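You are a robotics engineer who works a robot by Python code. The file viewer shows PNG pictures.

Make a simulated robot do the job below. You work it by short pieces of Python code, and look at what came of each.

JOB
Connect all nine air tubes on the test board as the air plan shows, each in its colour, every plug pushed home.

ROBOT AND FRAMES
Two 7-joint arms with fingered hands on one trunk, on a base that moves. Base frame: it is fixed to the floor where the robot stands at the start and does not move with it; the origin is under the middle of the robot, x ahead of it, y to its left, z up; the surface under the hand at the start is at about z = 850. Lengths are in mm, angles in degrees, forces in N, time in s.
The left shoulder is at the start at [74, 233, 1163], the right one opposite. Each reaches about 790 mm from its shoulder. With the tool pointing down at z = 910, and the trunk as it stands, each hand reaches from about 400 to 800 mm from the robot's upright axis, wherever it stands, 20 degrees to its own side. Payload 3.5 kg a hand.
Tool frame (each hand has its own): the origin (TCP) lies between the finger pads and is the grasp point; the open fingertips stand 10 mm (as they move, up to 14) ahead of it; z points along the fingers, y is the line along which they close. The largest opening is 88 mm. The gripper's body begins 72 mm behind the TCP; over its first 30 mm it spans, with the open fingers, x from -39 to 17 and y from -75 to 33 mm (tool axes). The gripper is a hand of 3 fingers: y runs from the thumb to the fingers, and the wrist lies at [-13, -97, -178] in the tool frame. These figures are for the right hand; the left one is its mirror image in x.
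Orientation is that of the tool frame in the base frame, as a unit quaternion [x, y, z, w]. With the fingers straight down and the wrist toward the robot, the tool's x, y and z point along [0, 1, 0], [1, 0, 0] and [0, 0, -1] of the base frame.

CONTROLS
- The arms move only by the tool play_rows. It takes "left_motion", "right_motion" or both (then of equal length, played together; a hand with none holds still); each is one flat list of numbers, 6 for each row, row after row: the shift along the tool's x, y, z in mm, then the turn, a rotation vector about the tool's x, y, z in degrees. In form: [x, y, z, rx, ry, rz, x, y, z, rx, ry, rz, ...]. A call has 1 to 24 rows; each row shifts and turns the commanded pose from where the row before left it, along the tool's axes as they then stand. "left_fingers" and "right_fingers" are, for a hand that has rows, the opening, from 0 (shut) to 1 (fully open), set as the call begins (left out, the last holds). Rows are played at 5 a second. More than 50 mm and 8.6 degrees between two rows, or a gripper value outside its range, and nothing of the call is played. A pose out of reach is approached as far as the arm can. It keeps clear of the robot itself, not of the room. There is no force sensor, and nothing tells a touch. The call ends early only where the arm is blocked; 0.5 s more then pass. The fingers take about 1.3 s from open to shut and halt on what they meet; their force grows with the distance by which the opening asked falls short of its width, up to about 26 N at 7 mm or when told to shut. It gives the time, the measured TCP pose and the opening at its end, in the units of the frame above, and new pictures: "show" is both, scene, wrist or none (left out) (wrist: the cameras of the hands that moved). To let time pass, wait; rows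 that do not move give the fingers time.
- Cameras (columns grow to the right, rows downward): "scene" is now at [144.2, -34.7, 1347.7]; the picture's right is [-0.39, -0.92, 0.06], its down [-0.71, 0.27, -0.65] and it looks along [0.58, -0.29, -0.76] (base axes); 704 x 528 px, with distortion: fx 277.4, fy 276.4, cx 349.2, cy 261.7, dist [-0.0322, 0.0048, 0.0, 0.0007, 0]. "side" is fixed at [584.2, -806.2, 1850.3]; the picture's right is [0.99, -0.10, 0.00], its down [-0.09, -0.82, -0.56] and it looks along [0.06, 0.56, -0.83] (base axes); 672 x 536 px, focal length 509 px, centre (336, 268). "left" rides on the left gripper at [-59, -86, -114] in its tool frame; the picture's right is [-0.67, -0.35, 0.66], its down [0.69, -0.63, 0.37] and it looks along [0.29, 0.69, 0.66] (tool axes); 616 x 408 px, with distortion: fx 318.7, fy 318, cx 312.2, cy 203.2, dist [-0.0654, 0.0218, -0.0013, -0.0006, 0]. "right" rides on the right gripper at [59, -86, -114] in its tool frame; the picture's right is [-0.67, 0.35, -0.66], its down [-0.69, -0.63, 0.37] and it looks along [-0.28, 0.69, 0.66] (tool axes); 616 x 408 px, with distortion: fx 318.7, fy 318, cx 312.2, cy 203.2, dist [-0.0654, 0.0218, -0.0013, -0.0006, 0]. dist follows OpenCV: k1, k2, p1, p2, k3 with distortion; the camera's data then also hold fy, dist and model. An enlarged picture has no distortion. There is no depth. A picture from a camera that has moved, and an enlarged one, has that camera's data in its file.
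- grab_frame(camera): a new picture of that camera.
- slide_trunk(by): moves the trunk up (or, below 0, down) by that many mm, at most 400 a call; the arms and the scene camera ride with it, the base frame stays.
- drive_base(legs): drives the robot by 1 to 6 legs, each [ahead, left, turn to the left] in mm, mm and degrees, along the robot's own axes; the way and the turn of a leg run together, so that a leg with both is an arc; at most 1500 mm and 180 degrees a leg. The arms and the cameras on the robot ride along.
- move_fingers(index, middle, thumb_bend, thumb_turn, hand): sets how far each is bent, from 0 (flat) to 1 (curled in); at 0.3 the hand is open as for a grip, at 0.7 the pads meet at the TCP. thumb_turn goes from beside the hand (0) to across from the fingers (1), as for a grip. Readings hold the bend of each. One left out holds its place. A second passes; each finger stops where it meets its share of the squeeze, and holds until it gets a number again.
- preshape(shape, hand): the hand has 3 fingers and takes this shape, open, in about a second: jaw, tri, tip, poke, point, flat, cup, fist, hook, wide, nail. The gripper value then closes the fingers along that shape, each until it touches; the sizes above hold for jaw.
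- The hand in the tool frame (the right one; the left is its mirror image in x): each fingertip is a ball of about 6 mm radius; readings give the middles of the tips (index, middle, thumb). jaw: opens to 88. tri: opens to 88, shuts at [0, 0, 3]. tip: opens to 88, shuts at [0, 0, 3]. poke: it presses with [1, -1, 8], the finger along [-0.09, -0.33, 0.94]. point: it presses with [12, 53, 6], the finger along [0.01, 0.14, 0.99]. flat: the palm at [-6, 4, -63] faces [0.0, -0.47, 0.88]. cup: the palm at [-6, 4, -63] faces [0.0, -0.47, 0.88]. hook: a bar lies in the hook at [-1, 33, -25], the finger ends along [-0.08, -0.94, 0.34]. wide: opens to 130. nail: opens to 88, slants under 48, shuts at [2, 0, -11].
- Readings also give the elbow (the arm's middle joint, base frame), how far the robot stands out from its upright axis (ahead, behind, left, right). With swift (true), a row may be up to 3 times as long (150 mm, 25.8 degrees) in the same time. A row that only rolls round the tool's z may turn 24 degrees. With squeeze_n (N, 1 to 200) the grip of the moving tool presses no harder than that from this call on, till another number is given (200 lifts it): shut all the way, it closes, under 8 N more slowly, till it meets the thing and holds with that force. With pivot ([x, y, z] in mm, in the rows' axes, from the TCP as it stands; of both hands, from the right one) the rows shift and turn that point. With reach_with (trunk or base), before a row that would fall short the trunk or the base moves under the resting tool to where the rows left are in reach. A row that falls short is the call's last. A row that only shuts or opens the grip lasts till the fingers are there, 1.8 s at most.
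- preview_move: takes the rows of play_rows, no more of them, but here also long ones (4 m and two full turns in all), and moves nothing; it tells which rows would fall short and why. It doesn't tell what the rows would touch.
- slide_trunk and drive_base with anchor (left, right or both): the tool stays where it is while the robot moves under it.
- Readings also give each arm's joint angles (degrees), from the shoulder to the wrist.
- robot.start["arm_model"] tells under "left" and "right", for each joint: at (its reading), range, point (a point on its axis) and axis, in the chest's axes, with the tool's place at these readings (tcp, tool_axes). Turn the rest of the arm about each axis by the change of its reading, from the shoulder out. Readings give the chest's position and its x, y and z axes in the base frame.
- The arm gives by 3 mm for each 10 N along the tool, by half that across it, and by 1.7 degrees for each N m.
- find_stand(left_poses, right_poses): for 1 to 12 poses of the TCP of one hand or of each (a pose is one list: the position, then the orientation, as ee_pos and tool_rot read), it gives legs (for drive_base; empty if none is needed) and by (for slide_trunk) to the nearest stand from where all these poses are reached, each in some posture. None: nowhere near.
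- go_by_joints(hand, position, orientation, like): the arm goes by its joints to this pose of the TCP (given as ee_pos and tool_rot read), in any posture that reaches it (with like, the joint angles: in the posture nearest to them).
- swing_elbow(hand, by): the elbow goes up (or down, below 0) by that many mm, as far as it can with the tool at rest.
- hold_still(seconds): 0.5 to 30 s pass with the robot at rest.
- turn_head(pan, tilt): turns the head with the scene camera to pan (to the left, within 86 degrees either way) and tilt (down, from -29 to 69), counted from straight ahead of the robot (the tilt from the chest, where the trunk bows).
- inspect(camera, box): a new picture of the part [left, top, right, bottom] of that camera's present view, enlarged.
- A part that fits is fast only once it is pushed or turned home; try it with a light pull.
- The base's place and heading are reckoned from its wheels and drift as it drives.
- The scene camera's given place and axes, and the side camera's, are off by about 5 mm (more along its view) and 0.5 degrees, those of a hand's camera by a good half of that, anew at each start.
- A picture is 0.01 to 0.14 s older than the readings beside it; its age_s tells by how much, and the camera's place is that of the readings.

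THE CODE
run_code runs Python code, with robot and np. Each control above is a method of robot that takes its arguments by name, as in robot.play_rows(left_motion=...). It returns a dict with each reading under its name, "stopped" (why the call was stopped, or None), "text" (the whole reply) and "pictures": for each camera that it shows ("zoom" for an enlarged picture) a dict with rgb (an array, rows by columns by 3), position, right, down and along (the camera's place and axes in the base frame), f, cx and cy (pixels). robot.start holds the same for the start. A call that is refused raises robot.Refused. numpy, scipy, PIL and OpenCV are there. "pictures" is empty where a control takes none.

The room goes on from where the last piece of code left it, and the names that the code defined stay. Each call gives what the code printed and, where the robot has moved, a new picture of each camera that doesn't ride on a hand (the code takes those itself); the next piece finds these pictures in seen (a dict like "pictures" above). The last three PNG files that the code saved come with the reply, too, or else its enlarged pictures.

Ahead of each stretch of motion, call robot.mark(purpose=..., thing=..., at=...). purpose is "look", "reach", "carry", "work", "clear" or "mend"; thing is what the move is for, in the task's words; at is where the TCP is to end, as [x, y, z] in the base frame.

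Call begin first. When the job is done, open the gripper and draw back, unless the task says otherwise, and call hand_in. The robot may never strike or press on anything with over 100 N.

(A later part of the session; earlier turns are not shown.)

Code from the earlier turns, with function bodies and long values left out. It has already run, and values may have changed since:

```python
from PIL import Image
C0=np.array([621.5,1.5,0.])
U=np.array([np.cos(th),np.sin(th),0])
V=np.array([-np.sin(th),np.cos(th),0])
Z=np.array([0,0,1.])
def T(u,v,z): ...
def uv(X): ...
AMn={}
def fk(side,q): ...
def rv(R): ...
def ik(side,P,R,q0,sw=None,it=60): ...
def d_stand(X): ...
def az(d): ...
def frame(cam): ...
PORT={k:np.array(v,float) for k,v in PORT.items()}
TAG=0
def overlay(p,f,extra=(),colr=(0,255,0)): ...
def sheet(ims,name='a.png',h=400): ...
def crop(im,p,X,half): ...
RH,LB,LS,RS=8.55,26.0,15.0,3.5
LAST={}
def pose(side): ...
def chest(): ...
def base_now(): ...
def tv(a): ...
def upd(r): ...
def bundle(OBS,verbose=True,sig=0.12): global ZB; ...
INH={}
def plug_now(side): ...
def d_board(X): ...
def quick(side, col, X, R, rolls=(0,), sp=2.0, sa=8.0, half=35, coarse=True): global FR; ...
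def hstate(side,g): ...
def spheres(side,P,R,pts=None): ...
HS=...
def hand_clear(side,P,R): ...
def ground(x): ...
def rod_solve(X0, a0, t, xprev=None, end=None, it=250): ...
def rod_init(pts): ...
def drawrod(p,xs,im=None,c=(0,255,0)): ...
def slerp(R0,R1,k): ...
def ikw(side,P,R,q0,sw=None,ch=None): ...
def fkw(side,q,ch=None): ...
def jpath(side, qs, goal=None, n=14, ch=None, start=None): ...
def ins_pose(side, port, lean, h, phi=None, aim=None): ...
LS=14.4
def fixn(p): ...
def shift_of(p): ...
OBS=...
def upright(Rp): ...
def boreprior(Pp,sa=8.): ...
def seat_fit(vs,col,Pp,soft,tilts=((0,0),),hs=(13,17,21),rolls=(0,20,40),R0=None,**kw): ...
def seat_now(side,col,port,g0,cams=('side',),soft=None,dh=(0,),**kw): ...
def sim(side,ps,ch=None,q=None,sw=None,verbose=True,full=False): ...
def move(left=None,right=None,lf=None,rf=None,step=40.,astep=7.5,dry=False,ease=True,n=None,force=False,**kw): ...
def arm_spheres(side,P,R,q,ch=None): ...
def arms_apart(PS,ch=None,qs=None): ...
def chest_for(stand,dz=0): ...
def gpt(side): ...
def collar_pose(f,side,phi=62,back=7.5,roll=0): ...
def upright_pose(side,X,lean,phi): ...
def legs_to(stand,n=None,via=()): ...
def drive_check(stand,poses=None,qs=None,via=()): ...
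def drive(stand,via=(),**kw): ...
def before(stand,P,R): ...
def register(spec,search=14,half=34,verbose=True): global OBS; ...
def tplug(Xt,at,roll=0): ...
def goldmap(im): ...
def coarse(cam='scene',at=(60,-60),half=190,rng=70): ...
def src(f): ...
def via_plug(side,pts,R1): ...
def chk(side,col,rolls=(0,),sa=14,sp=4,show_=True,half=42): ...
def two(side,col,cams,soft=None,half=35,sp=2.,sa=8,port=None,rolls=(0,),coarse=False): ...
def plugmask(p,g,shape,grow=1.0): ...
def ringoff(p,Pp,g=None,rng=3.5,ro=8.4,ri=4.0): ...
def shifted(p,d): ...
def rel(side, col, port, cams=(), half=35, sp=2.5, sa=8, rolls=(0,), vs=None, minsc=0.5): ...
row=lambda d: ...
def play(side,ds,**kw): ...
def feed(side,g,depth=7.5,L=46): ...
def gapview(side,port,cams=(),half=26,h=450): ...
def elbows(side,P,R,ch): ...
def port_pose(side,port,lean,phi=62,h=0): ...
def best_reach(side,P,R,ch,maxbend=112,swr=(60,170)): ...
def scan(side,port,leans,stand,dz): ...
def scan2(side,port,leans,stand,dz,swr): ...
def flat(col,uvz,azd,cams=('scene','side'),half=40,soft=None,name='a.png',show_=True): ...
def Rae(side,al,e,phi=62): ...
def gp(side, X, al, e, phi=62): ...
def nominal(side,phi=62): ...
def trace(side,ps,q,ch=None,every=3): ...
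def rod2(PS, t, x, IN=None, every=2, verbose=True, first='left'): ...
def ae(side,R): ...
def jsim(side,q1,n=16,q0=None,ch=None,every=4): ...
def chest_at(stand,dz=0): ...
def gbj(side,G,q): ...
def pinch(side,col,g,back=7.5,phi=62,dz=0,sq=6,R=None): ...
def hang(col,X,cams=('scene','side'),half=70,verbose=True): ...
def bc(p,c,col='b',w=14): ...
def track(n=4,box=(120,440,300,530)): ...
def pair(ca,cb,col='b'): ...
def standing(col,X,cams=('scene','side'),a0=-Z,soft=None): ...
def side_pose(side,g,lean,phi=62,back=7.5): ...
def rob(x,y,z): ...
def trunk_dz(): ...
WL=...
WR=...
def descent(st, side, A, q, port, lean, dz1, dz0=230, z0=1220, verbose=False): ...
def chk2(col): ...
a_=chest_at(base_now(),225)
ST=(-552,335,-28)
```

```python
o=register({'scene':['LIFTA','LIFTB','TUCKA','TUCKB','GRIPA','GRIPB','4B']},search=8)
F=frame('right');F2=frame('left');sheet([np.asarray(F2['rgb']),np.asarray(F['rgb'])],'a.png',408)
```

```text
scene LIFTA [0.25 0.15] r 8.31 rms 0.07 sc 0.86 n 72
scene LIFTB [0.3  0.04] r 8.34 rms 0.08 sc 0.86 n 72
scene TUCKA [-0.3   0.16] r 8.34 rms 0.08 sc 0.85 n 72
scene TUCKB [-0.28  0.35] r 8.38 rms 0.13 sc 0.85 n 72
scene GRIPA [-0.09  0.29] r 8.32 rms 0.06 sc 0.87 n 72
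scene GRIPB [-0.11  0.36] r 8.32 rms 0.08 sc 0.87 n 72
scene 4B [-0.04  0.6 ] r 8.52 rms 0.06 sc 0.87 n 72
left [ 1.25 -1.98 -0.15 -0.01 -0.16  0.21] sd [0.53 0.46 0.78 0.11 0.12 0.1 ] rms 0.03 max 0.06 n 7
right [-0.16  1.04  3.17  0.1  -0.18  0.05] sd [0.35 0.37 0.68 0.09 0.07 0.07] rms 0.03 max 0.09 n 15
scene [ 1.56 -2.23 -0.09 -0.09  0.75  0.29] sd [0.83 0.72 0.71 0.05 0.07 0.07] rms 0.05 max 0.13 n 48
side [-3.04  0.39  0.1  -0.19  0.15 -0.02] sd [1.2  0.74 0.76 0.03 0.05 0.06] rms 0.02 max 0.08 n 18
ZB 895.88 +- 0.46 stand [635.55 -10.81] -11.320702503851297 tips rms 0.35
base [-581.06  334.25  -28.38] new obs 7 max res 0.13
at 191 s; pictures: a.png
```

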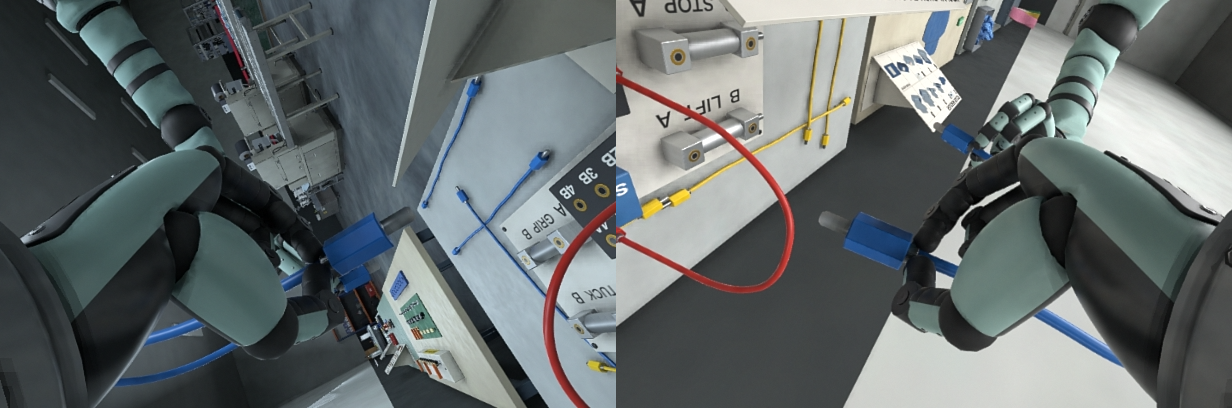

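```python
r=drive((-550,335,-28))
o=register({'scene':['LIFTA','LIFTB','TUCKA','TUCKB','GRIPA','GRIPB'],'right':['STOPA','STOPB','LIFTA','LIFTB'],'left':['3B','4B','4A','GRIPA','GRIPB']},search=8)
print(uv(pose('left')[0]),uv(pose('right')[0]))
for s_,port,l in (('left','STOPA',105),('right','1A',192)): descent(tuple(base_now()),s_,pose(s_),np.array(LAST[s_+'_joint angles']),port,l,0,dz0=225,verbose=True)
```

```text
t 192.0 base [-547.84  333.86  -27.88] L [  -4.51  183.8  1211.8 ] R [ -10.9    35.87 1207.3 ]
scene LIFTA [-0.67 -0.05] r 8.34 rms 0.08 sc 0.86 n 72
scene LIFTB [-0.58 -0.13] r 8.34 rms 0.07 sc 0.86 n 72
scene TUCKA [-0.62 -0.05] r 8.35 rms 0.08 sc 0.86 n 72
scene TUCKB [-0.38 -0.04] r 8.36 rms 0.11 sc 0.86 n 72
scene GRIPA [-0.66 -0.1 ] r 8.33 rms 0.05 sc 0.88 n 72
scene GRIPB [-0.46 -0.03] r 8.30 rms 0.07 sc 0.87 n 72
camera and reading differ [ 7.14 -2.95 -3.57]
camera and reading differ [ 7.14 -2.95 -3.57]
right STOPA [ 4.93 -5.2 ] r 8.28 rms 0.02 sc 0.88 n 72
camera and reading differ [ 7.14 -2.95 -3.57]
right STOPB [ 4.91 -6.77] r 8.28 rms 0.02 sc 0.88 n 72
camera and reading differ [ 7.14 -2.95 -3.57]
right LIFTA [ 2.66 -5.59] r 8.29 rms 0.02 sc 0.88 n 72
camera and reading differ [ 7.14 -2.95 -3.57]
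right LIFTB [ 2.62 -7.23] r 8.29 rms 0.03 sc 0.88 n 72
camera and reading differ [ 7.17 -2.47 -2.8 ]
camera and reading differ [ 7.17 -2.47 -2.8 ]
left 3B [7.22 2.94] r 8.47 rms 0.03 sc 0.56 n 46
camera and reading differ [ 7.17 -2.47 -2.8 ]
left 4B [7.52 3.33] r 8.73 rms 0.07 sc 0.54 n 45
camera and reading differ [ 7.17 -2.47 -2.8 ]
left 4A [6.66 3.39] r 8.35 rms 0.05 sc 0.89 n 72
camera and reading differ [ 7.17 -2.47 -2.8 ]
left GRIPA [6.77 3.97] r 8.39 rms 0.03 sc 0.67 n 47
camera and reading differ [ 7.17 -2.47 -2.8 ]
left GRIPB [6.94 4.93] r 8.33 rms 0.05 sc 0.64 n 62
left [ 1.04 -2.1   0.59 -0.06 -0.15  0.22] sd [0.45 0.41 0.61 0.09 0.09 0.08] rms 0.10 max 0.26 n 12
right [-0.3   0.93  3.35  0.08 -0.13  0.02] sd [0.34 0.35 0.59 0.08 0.07 0.06] rms 0.04 max 0.12 n 19
scene [ 0.94 -2.45  1.33 -0.08  0.73  0.28] sd [0.79 0.71 0.67 0.05 0.07 0.07] rms 0.06 max 0.17 n 54
side [-2.82  0.26  0.89 -0.2   0.14 -0.03] sd [1.2  0.74 0.76 0.03 0.05 0.06] rms 0.03 max 0.09 n 18
ZB 895.02 +- 0.41 stand [641.58 -12.29] -11.306813650352225 tips rms 0.53
base [-553.97  334.26  -27.89] new obs 15 max res 0.26
[ -10.68  184.07 1211.8 ] [ -17.1    36.14 1207.3 ]
   dz 225 [  -1.  175. 1212.] [ 64.  51. -61.  69. -52.  70.   7.] sw 84 stand 121 (9)
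   dz 225 [  -1.  175. 1212.] [ 64.  51. -61.  69. -52.  70.   7.] sw 84 stand 121 (9)
   dz 193 [  -1.  175. 1180.] [ 64.  51. -61.  69. -52.  70.   7.] sw 84 stand 96 (9)
   dz 161 [  -1.  175. 1148.] [ 64.  51. -61.  69. -52.  70.   7.] sw 84 stand 76 (9)
   dz 129 [  -1.  175. 1115.] [ 64.  51. -61.  69. -52.  70.   7.] sw 84 stand 65 (9)
   dz 96 [  -1.  175. 1083.] [ 64.  54. -60.  74. -52.  68.   9.] sw 84 stand 53 (21)
   dz 64 [  -1.  175. 1051.] [ 65.  56. -59.  78. -52.  66.  11.] sw 84 stand 35 (21)
   dz 32 [  -1.  175. 1019.] [ 66.  59. -58.  82. -52.  64.  13.] sw 84 stand 30 (21)
   dz 0 [ -1. 175. 987.] [ 66.  61. -57.  86. -52.  62.  15.] sw 84 stand 38 (21)
   dz 0 [ -1. 175. 976.] [ 65.  61. -57.  85. -52.  62.  14.] sw 84 stand 39 (21)
   dz 0 [ -1. 175. 956.] [ 64.  59. -57.  84. -52.  61.  12.] sw 84 stand 42 (21)
   dz 0 [ -1. 175. 935.] [ 62.  58. -58.  82. -52.  61.  10.] sw 84 stand 46 (21)
   dz 0 [ -1. 175. 925.] [ 61.  57. -58.  82. -52.  61.   8.] sw 84 stand 47 (21)
(np.float64(-553.9677650021312), np.float64(334.2637001706229), np.float64(-27.893186349647777)) left STOPA 105 stand 30 lim 58 err 0 body 268 [ 61.  57. -58.  82. -52.  61.   8.] sw 84
   dz 225 [  -4.   43. 1207.] [ 72.  32. -66.  55. -52.  52.  20.] sw 82 stand 114 (7)
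   dz 225 [  21.   58. 1207.] [ 75.  23. -66.  40. -52.  59.  13.] sw 81 stand 119 (0)
   dz 225 [  34.   65. 1207.] [ 78.  18. -65.  29. -51.  65.   8.] sw 81 stand 118 (0)
   dz 225 [  34.   65. 1207.] [ 78.  18. -65.  29. -51.  65.   8.] sw 81 stand 118 (0)
   dz 193 [  34.   65. 1175.] [ 78.  18. -65.  29. -51.  65.   8.] sw 81 stand 98 (0)
   dz 161 [  34.   65. 1143.] [ 78.  18. -65.  29. -51.  65.   8.] sw 81 stand 84 (0)
   dz 129 [  34.   65. 1111.] [ 78.  18. -65.  31. -52.  64.   8.] sw 81 stand 63 (2)
   dz 96 [  34.   65. 1079.] [ 78.  24. -65.  42. -52.  59.  14.] sw 81 stand 44 (2)
   dz 64 [  34.   65. 1047.] [ 79.  28. -66.  49. -52.  55.  19.] sw 82 stand 36 (2)
   dz 32 [  34.   65. 1014.] [ 80.  31. -66.  56. -53.  51.  23.] sw 83 stand 40 (2)
   dz 0 [ 34.  65. 982.] [ 81.  34. -66.  61. -54.  48.  27.] sw 84 stand 51 (3)
   dz 0 [ 34.  65. 968.] [ 80.  33. -66.  60. -54.  48.  25.] sw 84 stand 55 (3)
   dz 0 [ 34.  65. 940.] [ 77.  31. -65.  58. -53.  48.  21.] sw 82 stand 57 (17)
   dz 0 [ 34.  65. 927.] [ 76.  30. -65.  56. -53.  49.  19.] sw 82 stand 57 (17)
(np.float64(-553.9677650021312), np.float64(334.2637001706229), np.float64(-27.893186349647777)) right 1A 192 stand 36 lim 27 err 0 body 195 [ 76.  30. -65.  56. -53.  49.  19.] sw 82
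at 192 s; pictures: scene, side, 598_zoom.png, 599_zoom.png, 600_zoom.png
```

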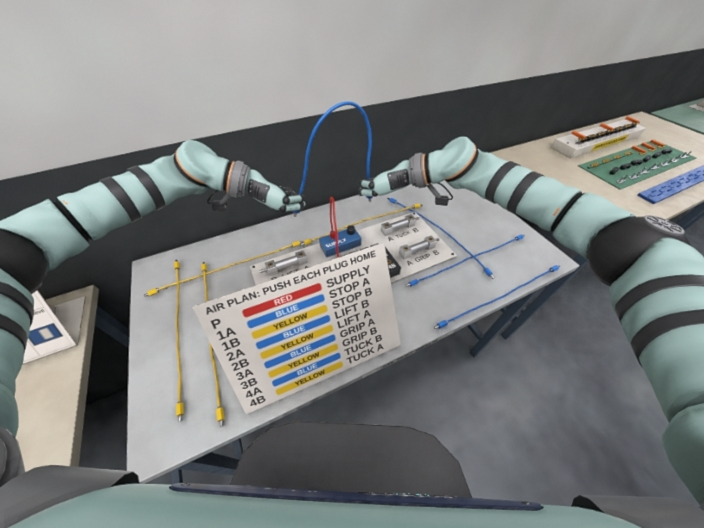

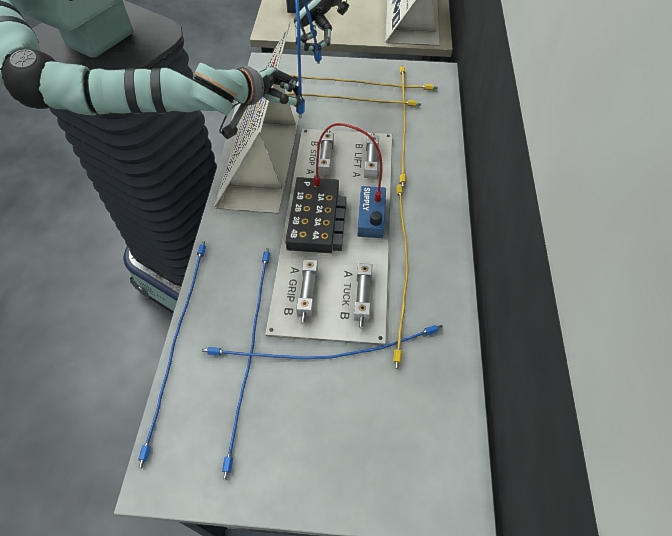

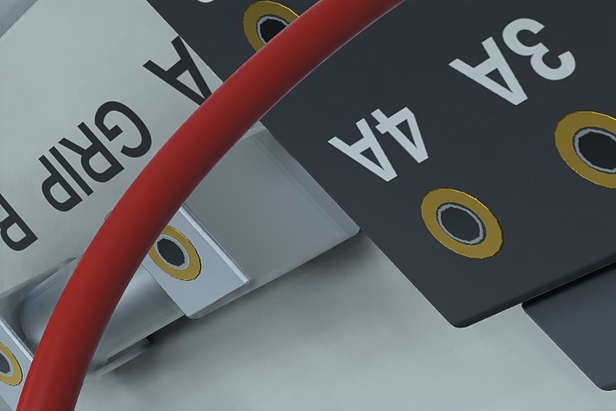

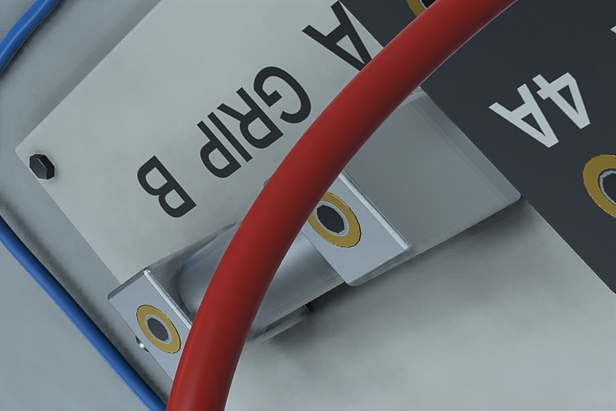

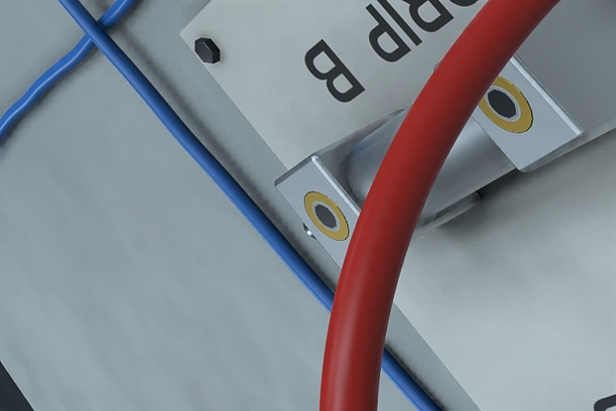

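```python
OBS=[o for o in OBS if not(o['tag']==TAG and o['cam'] in('left','right'))]
upd(robot.hold_still(seconds=0.5));bundle(OBS,False)
o=register({'right':['STOPA','STOPB','LIFTA','LIFTB'],'left':['4A','3A']},search=8)
print(uv(pose('left')[0]),uv(pose('right')[0]))
```

```text
right STOPA [ 0.65 -1.23] r 8.37 rms 0.02 sc 0.89 n 72
right STOPB [ 0.63 -1.91] r 8.36 rms 0.03 sc 0.89 n 72
right LIFTA [-0.01 -1.4 ] r 8.39 rms 0.03 sc 0.89 n 72
right LIFTB [-0.12 -2.08] r 8.38 rms 0.04 sc 0.88 n 72
left 4A [2.81 2.14] r 8.42 rms 0.06 sc 0.89 n 72
left 3A [2.87 2.22] r 8.47 rms 0.04 sc 0.70 n 50
left [ 1.25 -1.96  0.59 -0.   -0.17  0.18] sd [0.49 0.45 0.67 0.1  0.11 0.09] rms 0.04 max 0.08 n 9
right [-0.28  1.    3.6   0.09 -0.14  0.06] sd [0.33 0.35 0.59 0.08 0.06 0.06] rms 0.02 max 0.09 n 19
scene [ 1.14 -2.28  0.47 -0.09  0.75  0.28] sd [0.78 0.65 0.61 0.05 0.07 0.07] rms 0.05 max 0.13 n 54
side [-2.96  0.29  0.44 -0.2   0.15 -0.02] sd [1.19 0.73 0.73 0.03 0.05 0.06] rms 0.02 max 0.09 n 18
ZB 895.48 +- 0.39 stand [636.45 -10.6 ] -11.28252137993549 tips rms 0.45
base [-548.57  333.83  -27.92] new obs 6 max res 0.08
[  -9.02  184.5  1213.  ] [ -16.98   36.28 1209.8 ]
at 193 s; pictures: scene, side, 607_zoom.png, 609_zoom.png, 610_zoom.png
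```

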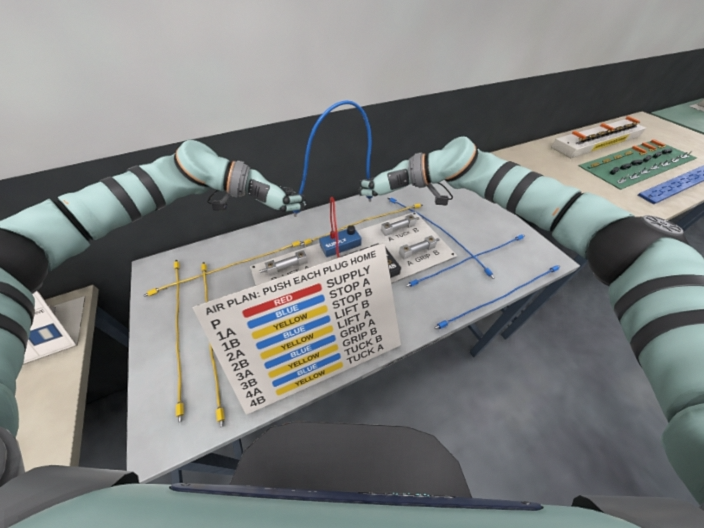

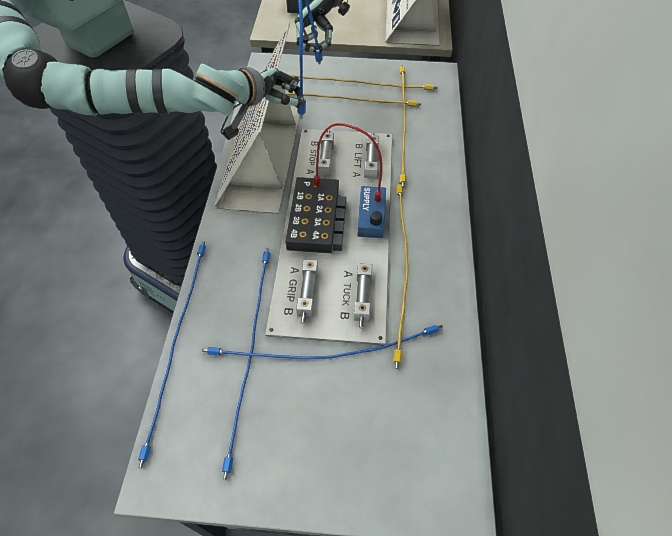

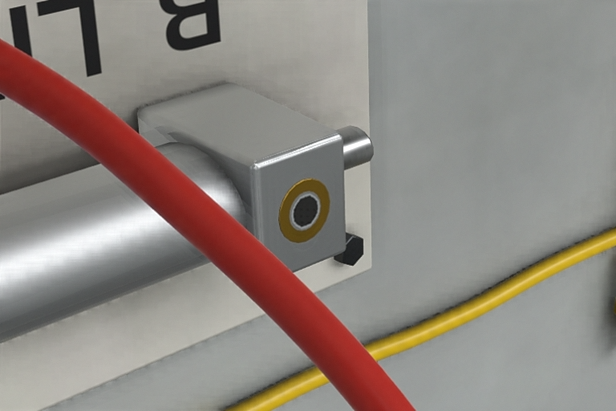

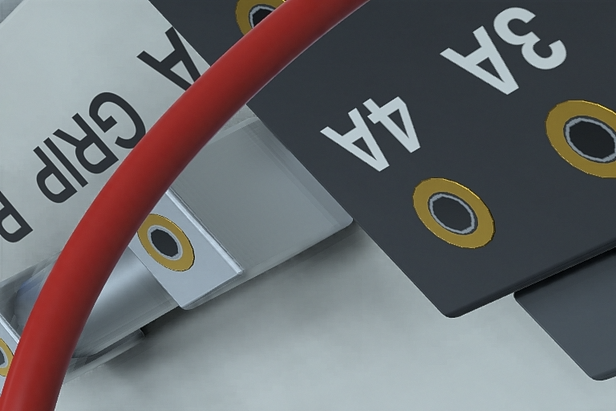

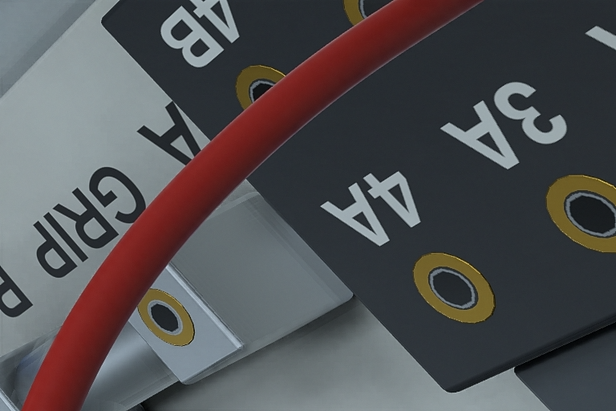

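```python
code='''
ARCH={}
def arch_model(a,b):
    A=T(*PORT[a])+Z*13;B=T(*PORT[b])+Z*13;t=rod_init([A,A+Z*120,(A+B)/2+Z*200,B+Z*120,B])
    for k in range(2): t,x=rod_solve(A,-Z,t,None,(B,-Z),it=800)
    ARCH[a,b]=np.array([uv(w) for w in x[:-2]]);return ARCH[a,b]
def arch_pts(k):
    x=ARCH[k];s=np.linspace(0,len(x)-1,110);x=np.array([np.interp(s,np.arange(len(x)),x[:,i]) for i in range(3)]).T
    return C0*[1,1,0]+x[:,:1]*U+x[:,1:2]*V+x[:,2:]*Z
HSH=HS.copy();HSH[9,1]=27;HSH[14,1]=-22;HSH[15,1]=17;HSH[13,1]=-34
def tube_clear(side,P,R,held=True):
    h=(HSH if held else HS).copy()
    if held: c,Rh=INH.get(side) or nominal(side);pl=np.array([np.r_[c+Rh[:,2]*d,r] for d,r in((-8,9),(5,9),(23,4))])
    if side=='left':h[:,0]*=-1
    if held: h=np.vstack([h,pl])
    S=h[:,:3]@R.T+P;out={}
    for k in ARCH:
        d=(np.linalg.norm(S[:,None]-arch_pts(k)[None],axis=2).min(1)-h[:,3]-3);out[k[0]]=(round(d.min()),int(d.argmin()))
    return out
'''
open('lib_g3.py','a').write(code);exec(code)
print(arch_model('P','SUP')[::3].round().tolist())
ims=[drawrod(F,[arch_pts(('P','SUP'))[::3]]) for F in (frame('side'),frame('right'))];sheet(ims,'a.png',500)
z=1210
for zz in (1180,1140,1100,1060,1020,985):
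    L=gp('left',(24,205,zz),105,-90,66);Rr=gp('right',(22,22,zz),196,-90,64);print(zz,tube_clear('left',*L),tube_clear('right',*Rr))
for l in (192,198,204): print(l,[tube_clear('right',*ins_pose('right','1A',l,h,phi=64)) for h in (30,3,-14)],best_reach('right',*ins_pose('right','1A',l,-14,phi=64),chest_at(base_now(),0),swr=(80,90)))
for l in (100,110): print(l,[(tube_clear('left',*ins_pose('left','STOPA',l,h,phi=68)),hand_clear('left',*ins_pose('left','STOPA',l,h,phi=68))) for h in (3,-14)])
```

```text
[[-10.0, 102.0, 908.0], [-12.0, 103.0, 964.0], [-13.0, 103.0, 1019.0], [4.0, 98.0, 1071.0], [46.0, 87.0, 1103.0], [98.0, 73.0, 1100.0], [136.0, 63.0, 1062.0], [149.0, 59.0, 1010.0], [148.0, 59.0, 955.0]]
1180 {'P': (120, 17)} {'P': (74, 18)}
1140 {'P': (107, 17)} {'P': (59, 15)}
1100 {'P': (99, 15)} {'P': (43, 15)}
1060 {'P': (93, 15)} {'P': (40, 10)}
1020 {'P': (91, 10)} {'P': (46, 9)}
985 {'P': (90, 10)} {'P': (47, 9)}
192 [{'P': (11, 7)}, {'P': (11, 7)}, {'P': (11, 7)}] (np.float64(62.070002709104934), np.float64(90.0), np.float64(40.98136609923541), np.float64(539.1475142010524))
198 [{'P': (14, 9)}, {'P': (13, 9)}, {'P': (12, 9)}] (np.float64(68.32438421301745), np.float64(90.0), np.float64(51.91665720911368), np.float64(555.5465041951128))
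204 [{'P': (15, 9)}, {'P': (14, 9)}, {'P': (13, 9)}] (np.float64(69.21026651889888), np.float64(90.0), np.float64(64.10721829996412), np.float64(572.7585840587549))
100 [({'P': (66, 15)}, 'board 40 (part 0) stand 67'), ({'P': (66, 15)}, 'board 25 (part 14) stand 64')]
110 [({'P': (62, 15)}, 'board 29 (part 0) stand 66'), ({'P': (62, 15)}, 'board 21 (part 0) stand 64')]
at 193 s; pictures: a.png
```

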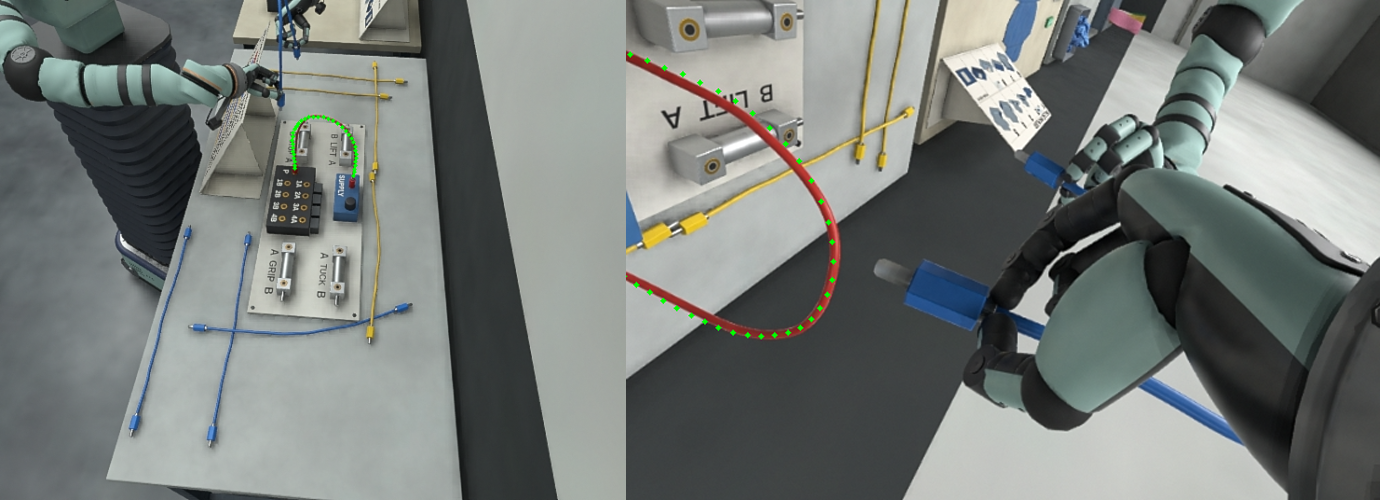

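```python
def vsim(side,P,R,q,dz0,dz1,st=None):
    st=base_now() if st is None else st;w=1e9;em=0;lim=AMn[side]['lim'];lm=1e9
    for dz in np.linspace(dz0,dz1,10):
        pc,Rc=chest_at(st,dz);Pn=P+Z*(dz-dz0);q,e=ik(side,Rc.T@(Pn-pc),Rc.T@R,q,None,40);pts=fk(side,q)[2];S=spheres(side,Pn,R,pts@Rc.T+pc);w=min(w,(d_stand(S[:,:3])-S[:,3]).min());em=max(em,e);lm=min(lm,np.minimum(q-lim[:,0],lim[:,1]-q).min())
    print('vsim',side,'stand %.0f err %.1f lim %.0f'%(w,em,lm),q.round());return q
L=gp('left',(24,205,1213),105,-90,66);Rr=gp('right',(18,22,1213),194,-90,64)
ql=vsim('left',*L,np.array(LAST['left_joint angles']),225,0);qr=vsim('right',*Rr,np.array(LAST['right_joint angles']),225,0)
move(left=[L],right=[Rr],step=25)
r=upd(robot.slide_trunk(by=-130));print(uv(pose('left')[0]),uv(pose('right')[0]));sim('left',[pose('left')]);sim('right',[pose('right')]);
```

```text
vsim left stand 44 err 0.3 lim 61 [ 63.  62. -54.  83. -50.  66.   7.]
vsim right stand 58 err 0.2 lim 22 [ 79.  37. -63.  60. -53.  55.  18.]
left t 195.1 at [  21.99  194.15 1212.6 ] miss [-1.69 -1.03  1.43] 0.28 deg grip 0.0 q [ 61  53 -58  68 -51  73   0] elbow [-124.  581. 1322.]
right t 195.1 at [  25.54   28.14 1211.  ] miss [-0.22  1.13  0.15] 0.25 deg grip 0.2 q [ 76  24 -64  34 -51  69   3] elbow [-384.  -49. 1336.]
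[  23.71  195.21 1082.9 ] [  26.14   29.69 1083.1 ]
sim left rows 1 stand 54 table 206 board 172 lim 71 body 277 err 0.0 dq 1 (part 0) q [ 60.  55. -53.  73. -54.  72.   4.] sw 79
sim right rows 1 stand 57 table 212 board 159 lim 43 body 222 err 0.1 dq 2 (part 15) q [ 76.  29. -62.  45. -54.  63.  11.] sw 79
at 198 s; pictures: scene, side
```

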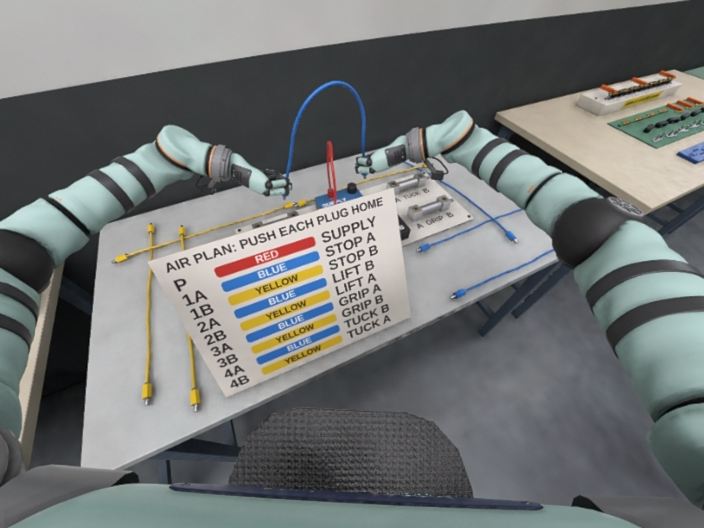

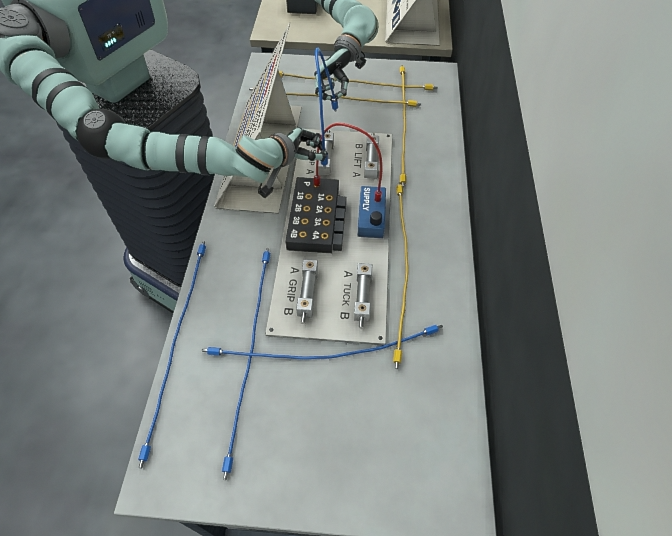

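```python
r=upd(robot.slide_trunk(by=-95));print(uv(pose('left')[0]),uv(pose('right')[0]));sim('left',[pose('left')]);sim('right',[pose('right')])
gg=chk2('b')
L=ins_pose('left','STOPA',105,12,phi=68);Rr=ins_pose('right','1A',196,12,phi=65);move(left=[L],right=[Rr],dry=True,step=15);print(hand_clear('right',*ins_pose('right','1A',196,-15,phi=65)))
```

```text
[ 22.71 194.09 987.4 ] [ 24.63  30.61 988.3 ]
sim left rows 1 stand 58 table 111 board 85 lim 61 body 286 err 0.0 dq 1 (part 0) q [ 60.  60. -48.  83. -56.  68.   9.] sw 77
sim right rows 1 stand 74 table 116 board 70 lim 60 body 240 err 0.0 dq 1 (part 9) q [ 78.  38. -60.  62. -56.  55.  20.] sw 79
left a [0.05, 0.23, -0.97]  centre [-22.08  -7.04  -4.47] phi 78.0 yaw -6.1 off-flat -8 tips in plug [[-7.5, -4.7, -21.5], [5.7, 0.7, -21.4]] inl 0.72 n 43
right a [-0.0, -0.14, -0.99]  centre [21.04 -4.78  2.  ] phi 66.2 yaw -8.1 off-flat 2 tips in plug [[7.6, 0.3, -21.4], [-5.1, -7.8, -22.4]] inl 0.97 n 38
sim left rows 5 stand 55 table 61 board 36 lim 60 body 276 err 0.2 dq 2 (part 0) q [ 54.  54. -47.  84. -53.  60.  11.] sw 75
sim right rows 5 stand 69 table 68 board 26 lim 54 body 227 err 0.2 dq 2 (part 0) q [ 73.  31. -57.  59. -52.  52.  19.] sw 75
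arms apart 69
board 5 (part 0) stand 83
at 200 s; pictures: scene, side, a.png
```

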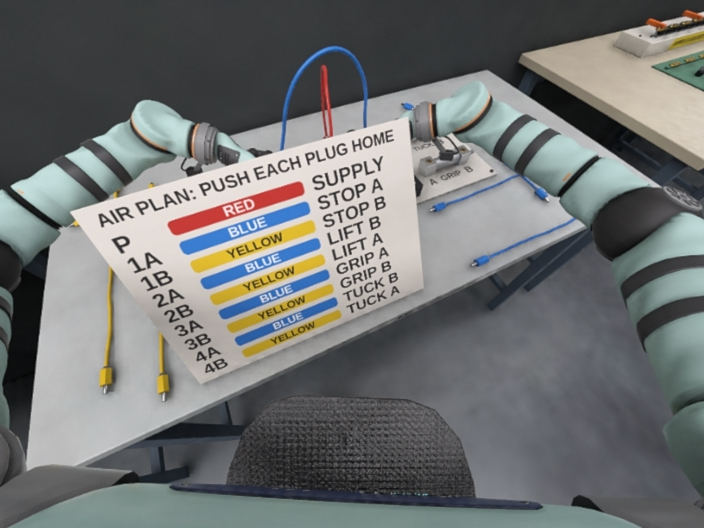

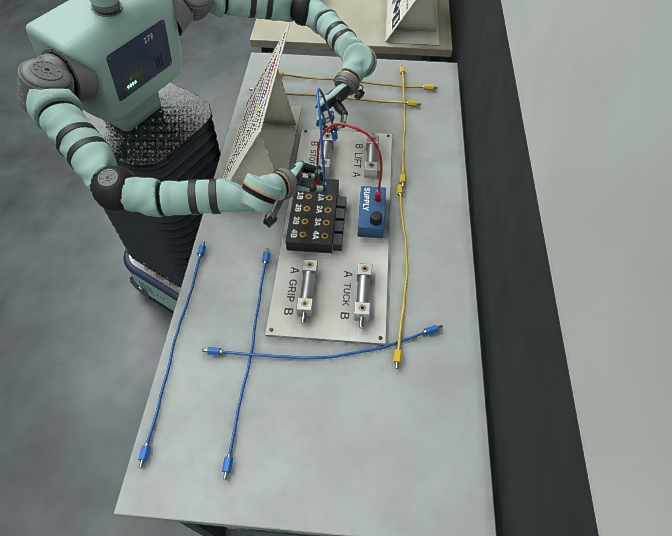

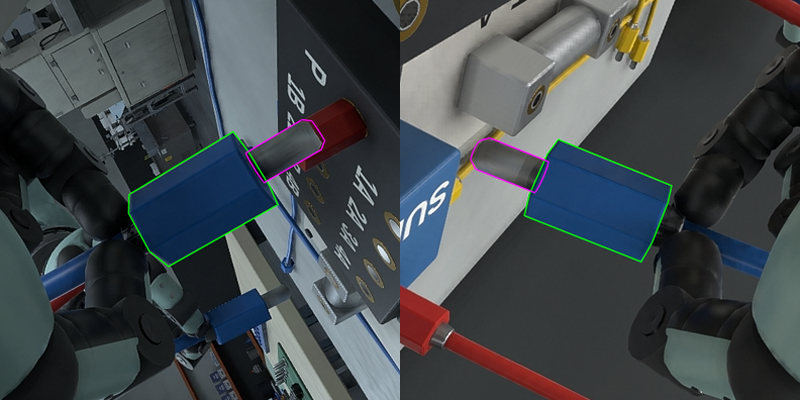

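```python
code='''
def ins2(side,port,lean,h,phi=63,yaw=-4):
    c,Rh=INH[side];tip=c+Rh[:,2]*(LB/2+LS);k=np.cos(np.radians(yaw));z=np.array([0,0,1.])
    a=np.array([(1 if side=='right' else -1)*np.sin(np.radians(phi))*k,np.sin(np.radians(yaw)),np.cos(np.radians(phi))*k]);e=z-a*(a@z);e/=np.linalg.norm(e)
    hd=-az(lean);R=np.array([-Z,hd,np.cross(-Z,hd)]).T@np.array([a,e,np.cross(a,e)]);return T(*PORT[port])+Z*h-R@tip,R
_rel=rel
def relboth(col,ports,cams=None,**kw):
    out={};ims=[]
    for s_,port in ports.items():
        print(s_,port);out[s_],_=_rel(s_,col,port,(cams or {}).get(s_,['side']),**kw);ims.append(np.asarray(Image.open('a.png').convert('RGB')))
    w=max(i.shape[1] for i in ims);Image.fromarray(np.vstack([np.pad(i,((0,0),(0,w-i.shape[1]),(0,0))) for i in ims])).save('a.png');return out
'''
from PIL import Image
open('lib_v2.py','a').write(code);exec(code)
L=ins2('left','STOPA',105,5,69,-4);Rr=ins2('right','1A',196,5,63,-4);print(hand_clear('right',*ins2('right','1A',196,-15,63,-4)),hand_clear('left',*ins2('left','STOPA',105,-15,69,-4)))
move(left=[(L[0]+Z*14,L[1]),L],right=[(Rr[0]+Z*14,Rr[1]),Rr],step=14)
gg=relboth('b',{'left':'STOPA','right':'1A'})
```

```text
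board 5 (part 9) stand 79 board 24 (part 14) stand 62
left t 201.8 at [ -2.4  167.67 943.3 ] miss [-0.34  1.37 -1.68] 0.35 deg grip 0.0 q [ 54  55 -47  85 -54  59  10] elbow [-107.  592. 1040.]
right t 201.8 at [ 34.36  65.18 945.5 ] miss [ 0.21 -2.33 -2.21] 0.11 deg grip 0.2 q [ 75  31 -60  58 -55  53  19] elbow [-379.  -98. 1064.]
left STOPA
  ring left (array([-0.45, -1.02]), 0.89)
  ring side (array([0.07, 0.12]), 0.95)
 [  0.32 178.42 923.79] a [0.009, 0.172, -0.985] tip [  0.56 183.14 896.8 ] inl 0.67 n 72 sc 14.2 sd [0.29 0.51 0.08] [0.43 0.8  0.78] off [[0.0, 0.0], [-0.0, 0.0]]
  centre [-21.65  -6.16  -2.61] phi 78.2 yaw -7.0 off-flat -7 tips in plug [[-5.3, -5.8, -21.5], [7.8, -0.2, -21.2]] inl 0.67 n 72
tip - port [ 0.56 -0.86  3.32] gap 17.5 reading error [ 0.99 -0.5   0.08]
right 1A
  ring right (array([ 0.17, -1.55]), 0.92)
  ring side (array([-0.05,  0.17]), 0.96)
 [ 28.93  59.14 926.07] a [-0.027, -0.071, -0.997] tip [ 28.19  57.21 898.75] inl 0.89 n 57 sc 17.6 sd [0.35 0.3  0.07] [0.96 0.31 0.83] off [[0.0, 0.0], [-0.0, -0.0]]
  centre [21.01 -4.8   1.98] phi 65.5 yaw -7.4 off-flat 5 tips in plug [[7.7, 1.0, -21.3], [-4.7, -7.7, -22.5]] inl 0.89 n 57
tip - port [ 2.19 -2.79  3.27] gap 17.6 reading error [ 1.26 -0.79  0.47]
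at 202 s; pictures: scene, side, a.png
```

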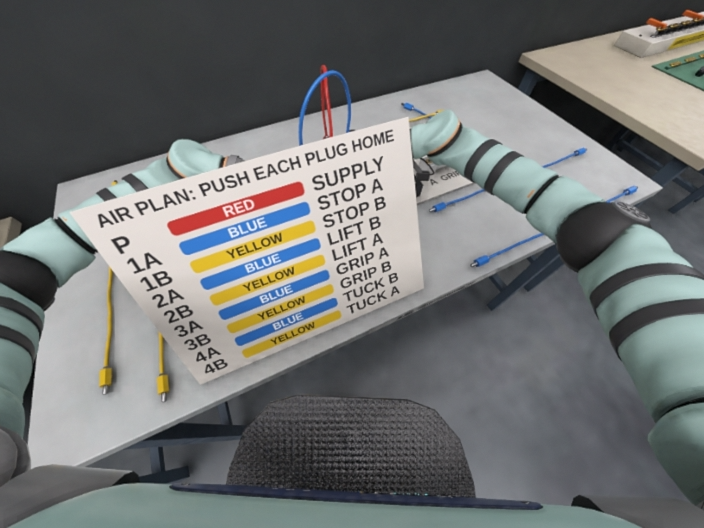

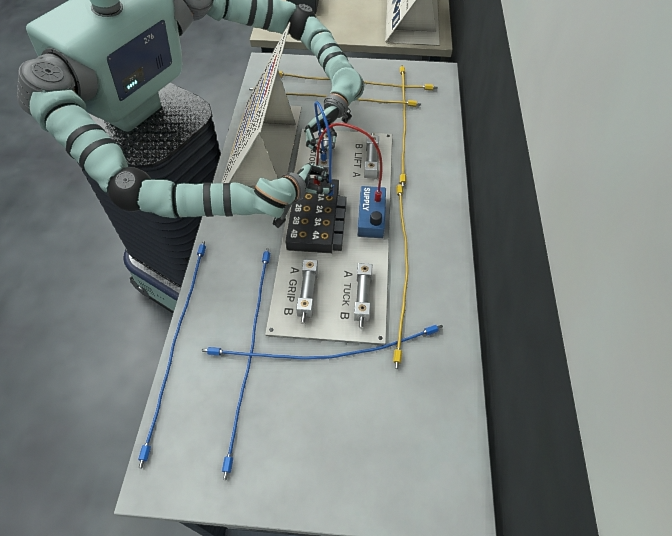

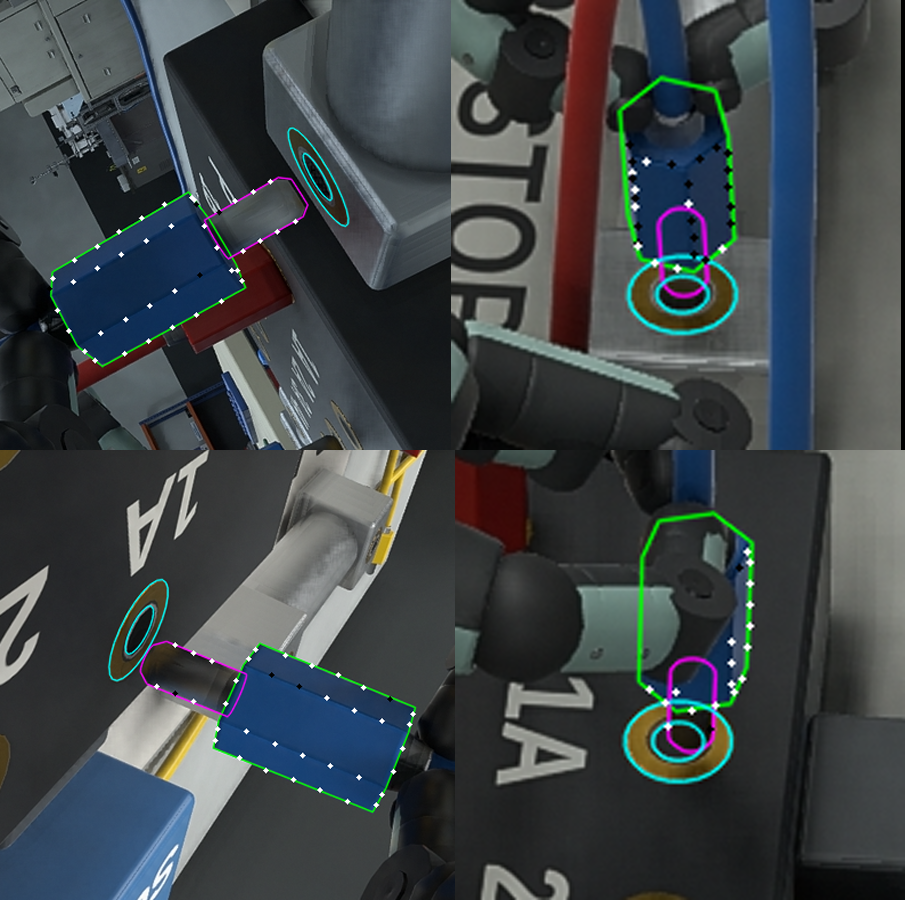

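```python
code='''
HZ=np.array([1,1,0.])
def play2(D,**kw):
    N=max(len(v) for v in D.values());a={};P0={s:pose(s) for s in D}
    for s,ds in D.items():
        a[s+'_motion']=[float(x) for d in list(ds)+[np.zeros(3)]*(N-len(ds)) for x in np.r_[P0[s][1].T@d,0,0,0]]
    r=upd(robot.play_rows(**a,**kw))
    for s,ds in D.items(): print('t',LAST['time_s'],s,'asked',tv(sum(ds)).round(1),'went',tv(pose(s)[0]-P0[s][0]).round(1),LAST[s+'_fingertips'][::2])
    return r
def enter(g,depth=2.5):
    d=g['d'];return [-d*HZ-Z*max(0,d[2]-2.5),-Z*1.5,-Z*(min(d[2],2.5)-1.5+depth)]
def straighten(g,depth=7.,L=45,k=0.9):
    up=g['a']*HZ*L*k;n=3 if np.linalg.norm(up)>5 else 2;dz=max(0,depth+g['d'][2]);return [up/n-Z*dz/n]*n
'''
open('lib_v2.py','a').write(code);exec(code)
robot.mark(purpose='work',thing='blue plugs into 1A and STOP A',at=[float(v) for v in pose('right')[0]-Z*18])
play2({s_:enter(g_) for s_,g_ in gg.items()})
gg=relboth('b',{'left':'STOPA','right':'1A'})
```

```text
t 202.9 left asked [-0.6  0.9 -5.8] went [ 0.6  0.  -6.3] [[-2.1, 4.0, -8.8], [-1.2, -10.0, -11.3]]
t 202.9 right asked [-2.2  2.8 -5.8] went [-0.2  2.8 -5.1] [[4.0, 4.8, -9.6], [1.3, -10.0, -11.1]]
left STOPA
  ring left (array([ 0.33, -0.62]), 0.91)
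  ring side (array([0.05, 0.  ]), 0.98)
 [  0.17 179.57 918.  ] a [-0.001, 0.195, -0.981] tip [  0.13 184.91 891.13] inl 0.70 n 73 sc 16.4 sd [0.29 0.5  0.07] [0.43 0.76 0.75] off [[0.0, 0.0], [-0.0, 0.0]]
  centre [-21.91  -6.27  -3.33] phi 79.6 yaw -6.9 off-flat -7 tips in plug [[-5.6, -5.6, -21.6], [7.5, -0.2, -21.2]] inl 0.70 n 73
tip - port [ 0.13  0.91 -2.35] gap 11.8 reading error [ 0.37 -0.14  0.58]
right 1A
  ring right (array([ 0.5 , -0.05]), 0.95)
  ring side (array([-0.05,  0.22]), 0.97)
 [ 27.32  62.28 920.14] a [-0.037, -0.072, -0.997] tip [ 26.31  60.32 892.83] inl 0.74 n 57 sc 15.1 sd [0.36 0.31 0.08] [1.03 0.31 0.83] off [[0.0, 0.0], [-0.1, -0.0]]
  centre [21.14 -5.04  1.52] phi 66.1 yaw -7.3 off-flat 5 tips in plug [[7.8, 1.3, -21.3], [-4.6, -7.3, -22.4]] inl 0.74 n 57
tip - port [ 0.31  0.32 -2.65] gap 11.7 reading error [ 0.21 -0.13 -0.44]
at 203 s; pictures: scene, side, a.png
```

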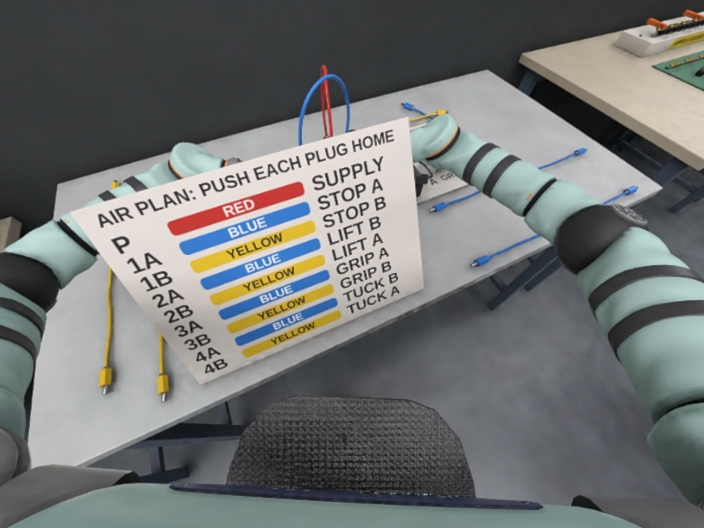

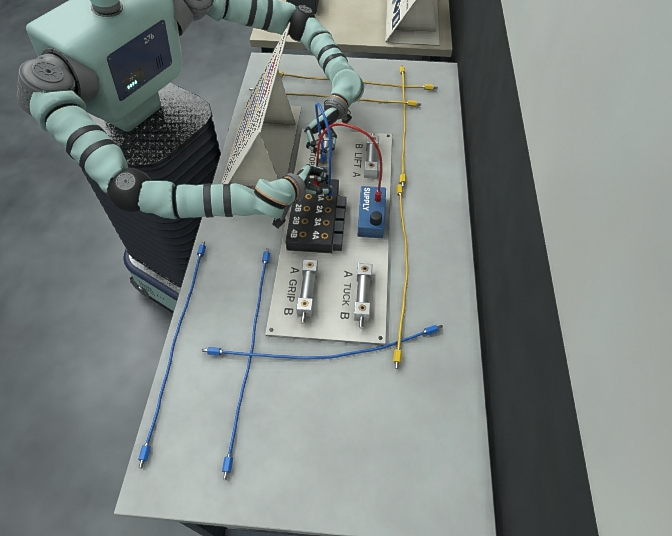

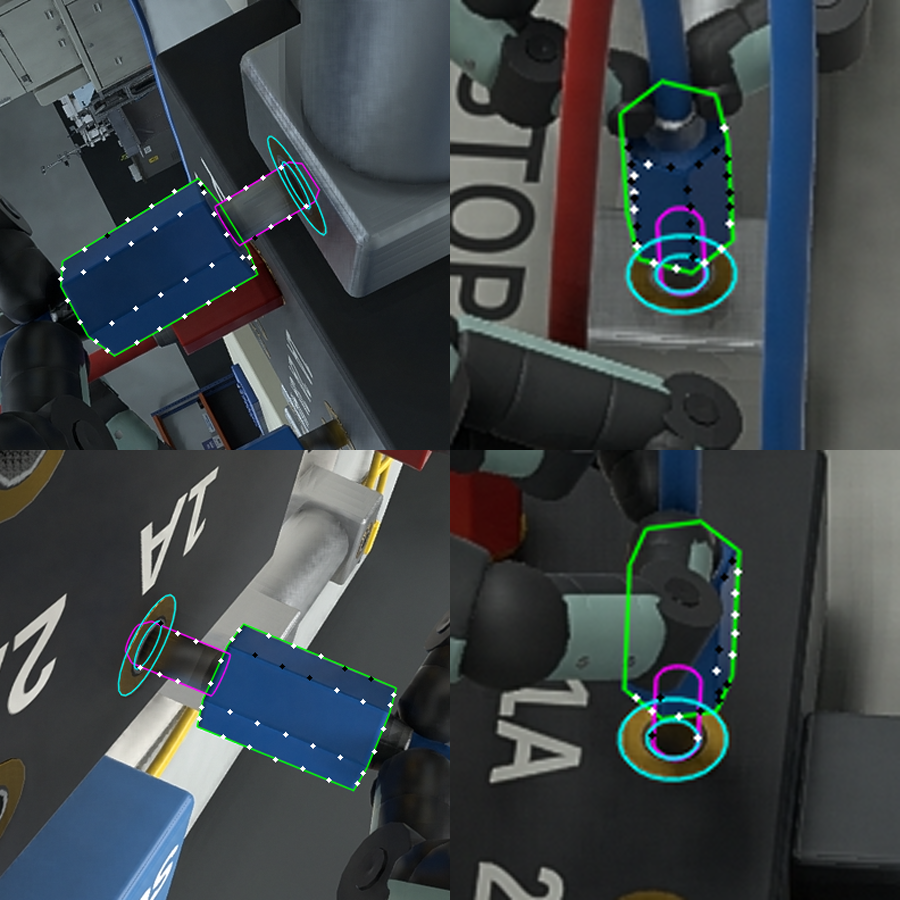

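```python
play2({s_:straighten(g_,6.) for s_,g_ in gg.items()})
gg=relboth('b',{'left':'STOPA','right':'1A'},sp=4)
```

```text
t 204.0 left asked [-0.1  7.9 -3.6] went [-0.4  8.1 -3.8] [[-2.1, 4.0, -8.8], [-0.5, -10.0, -11.4]]
t 204.0 right asked [-1.5 -2.9 -3.3] went [-3.4 -2.5 -3.4] [[4.0, 4.8, -9.6], [1.3, -10.0, -11.1]]
left STOPA
  ring left (array([-0.12,  0.1 ]), 0.89)
  ring side (array([-0.33,  0.38]), 0.52)
 [  2.37 195.04 911.5 ] a [0.112, 0.325, -0.939] tip [  5.43 203.93 885.77] inl 0.30 n 47 sc 6.7 sd [0.46 0.9  0.14] [0.51 1.12 2.34] off [[0.0, 0.0], [-0.0, -0.0]]
  centre [-25.61 -11.39  -8.4 ] phi 85.5 yaw -15.3 off-flat 18 tips in plug [[-5.9, -6.5, -26.7], [3.7, 4.0, -24.7]] inl 0.30 n 47
tip - port [ 5.43 19.93 -7.71] gap 5.8 reading error [-0.03  0.   -0.15]
right 1A
  ring right (array([-0.05, -1.83]), 0.93)
  ring side (array([0.05, 0.4 ]), 0.95)
 [ 26.31  60.61 918.01] a [-0.004, -0.017, -1.0] tip [ 26.21  60.16 890.62] inl 0.84 n 55 sc 16.9 sd [0.36 0.31 0.09] [1.   0.32 0.84] off [[0.0, 0.0], [-0.0, -0.0]]
  centre [20.48 -3.79  2.86] phi 63.5 yaw -4.7 off-flat 4 tips in plug [[7.8, 0.6, -20.9], [-4.6, -7.8, -22.8]] inl 0.84 n 55
tip - port [ 0.21  0.16 -4.86] gap 9.5 reading error [ 1.41 -0.87  0.78]
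at 204 s; pictures: scene, side, a.png
```

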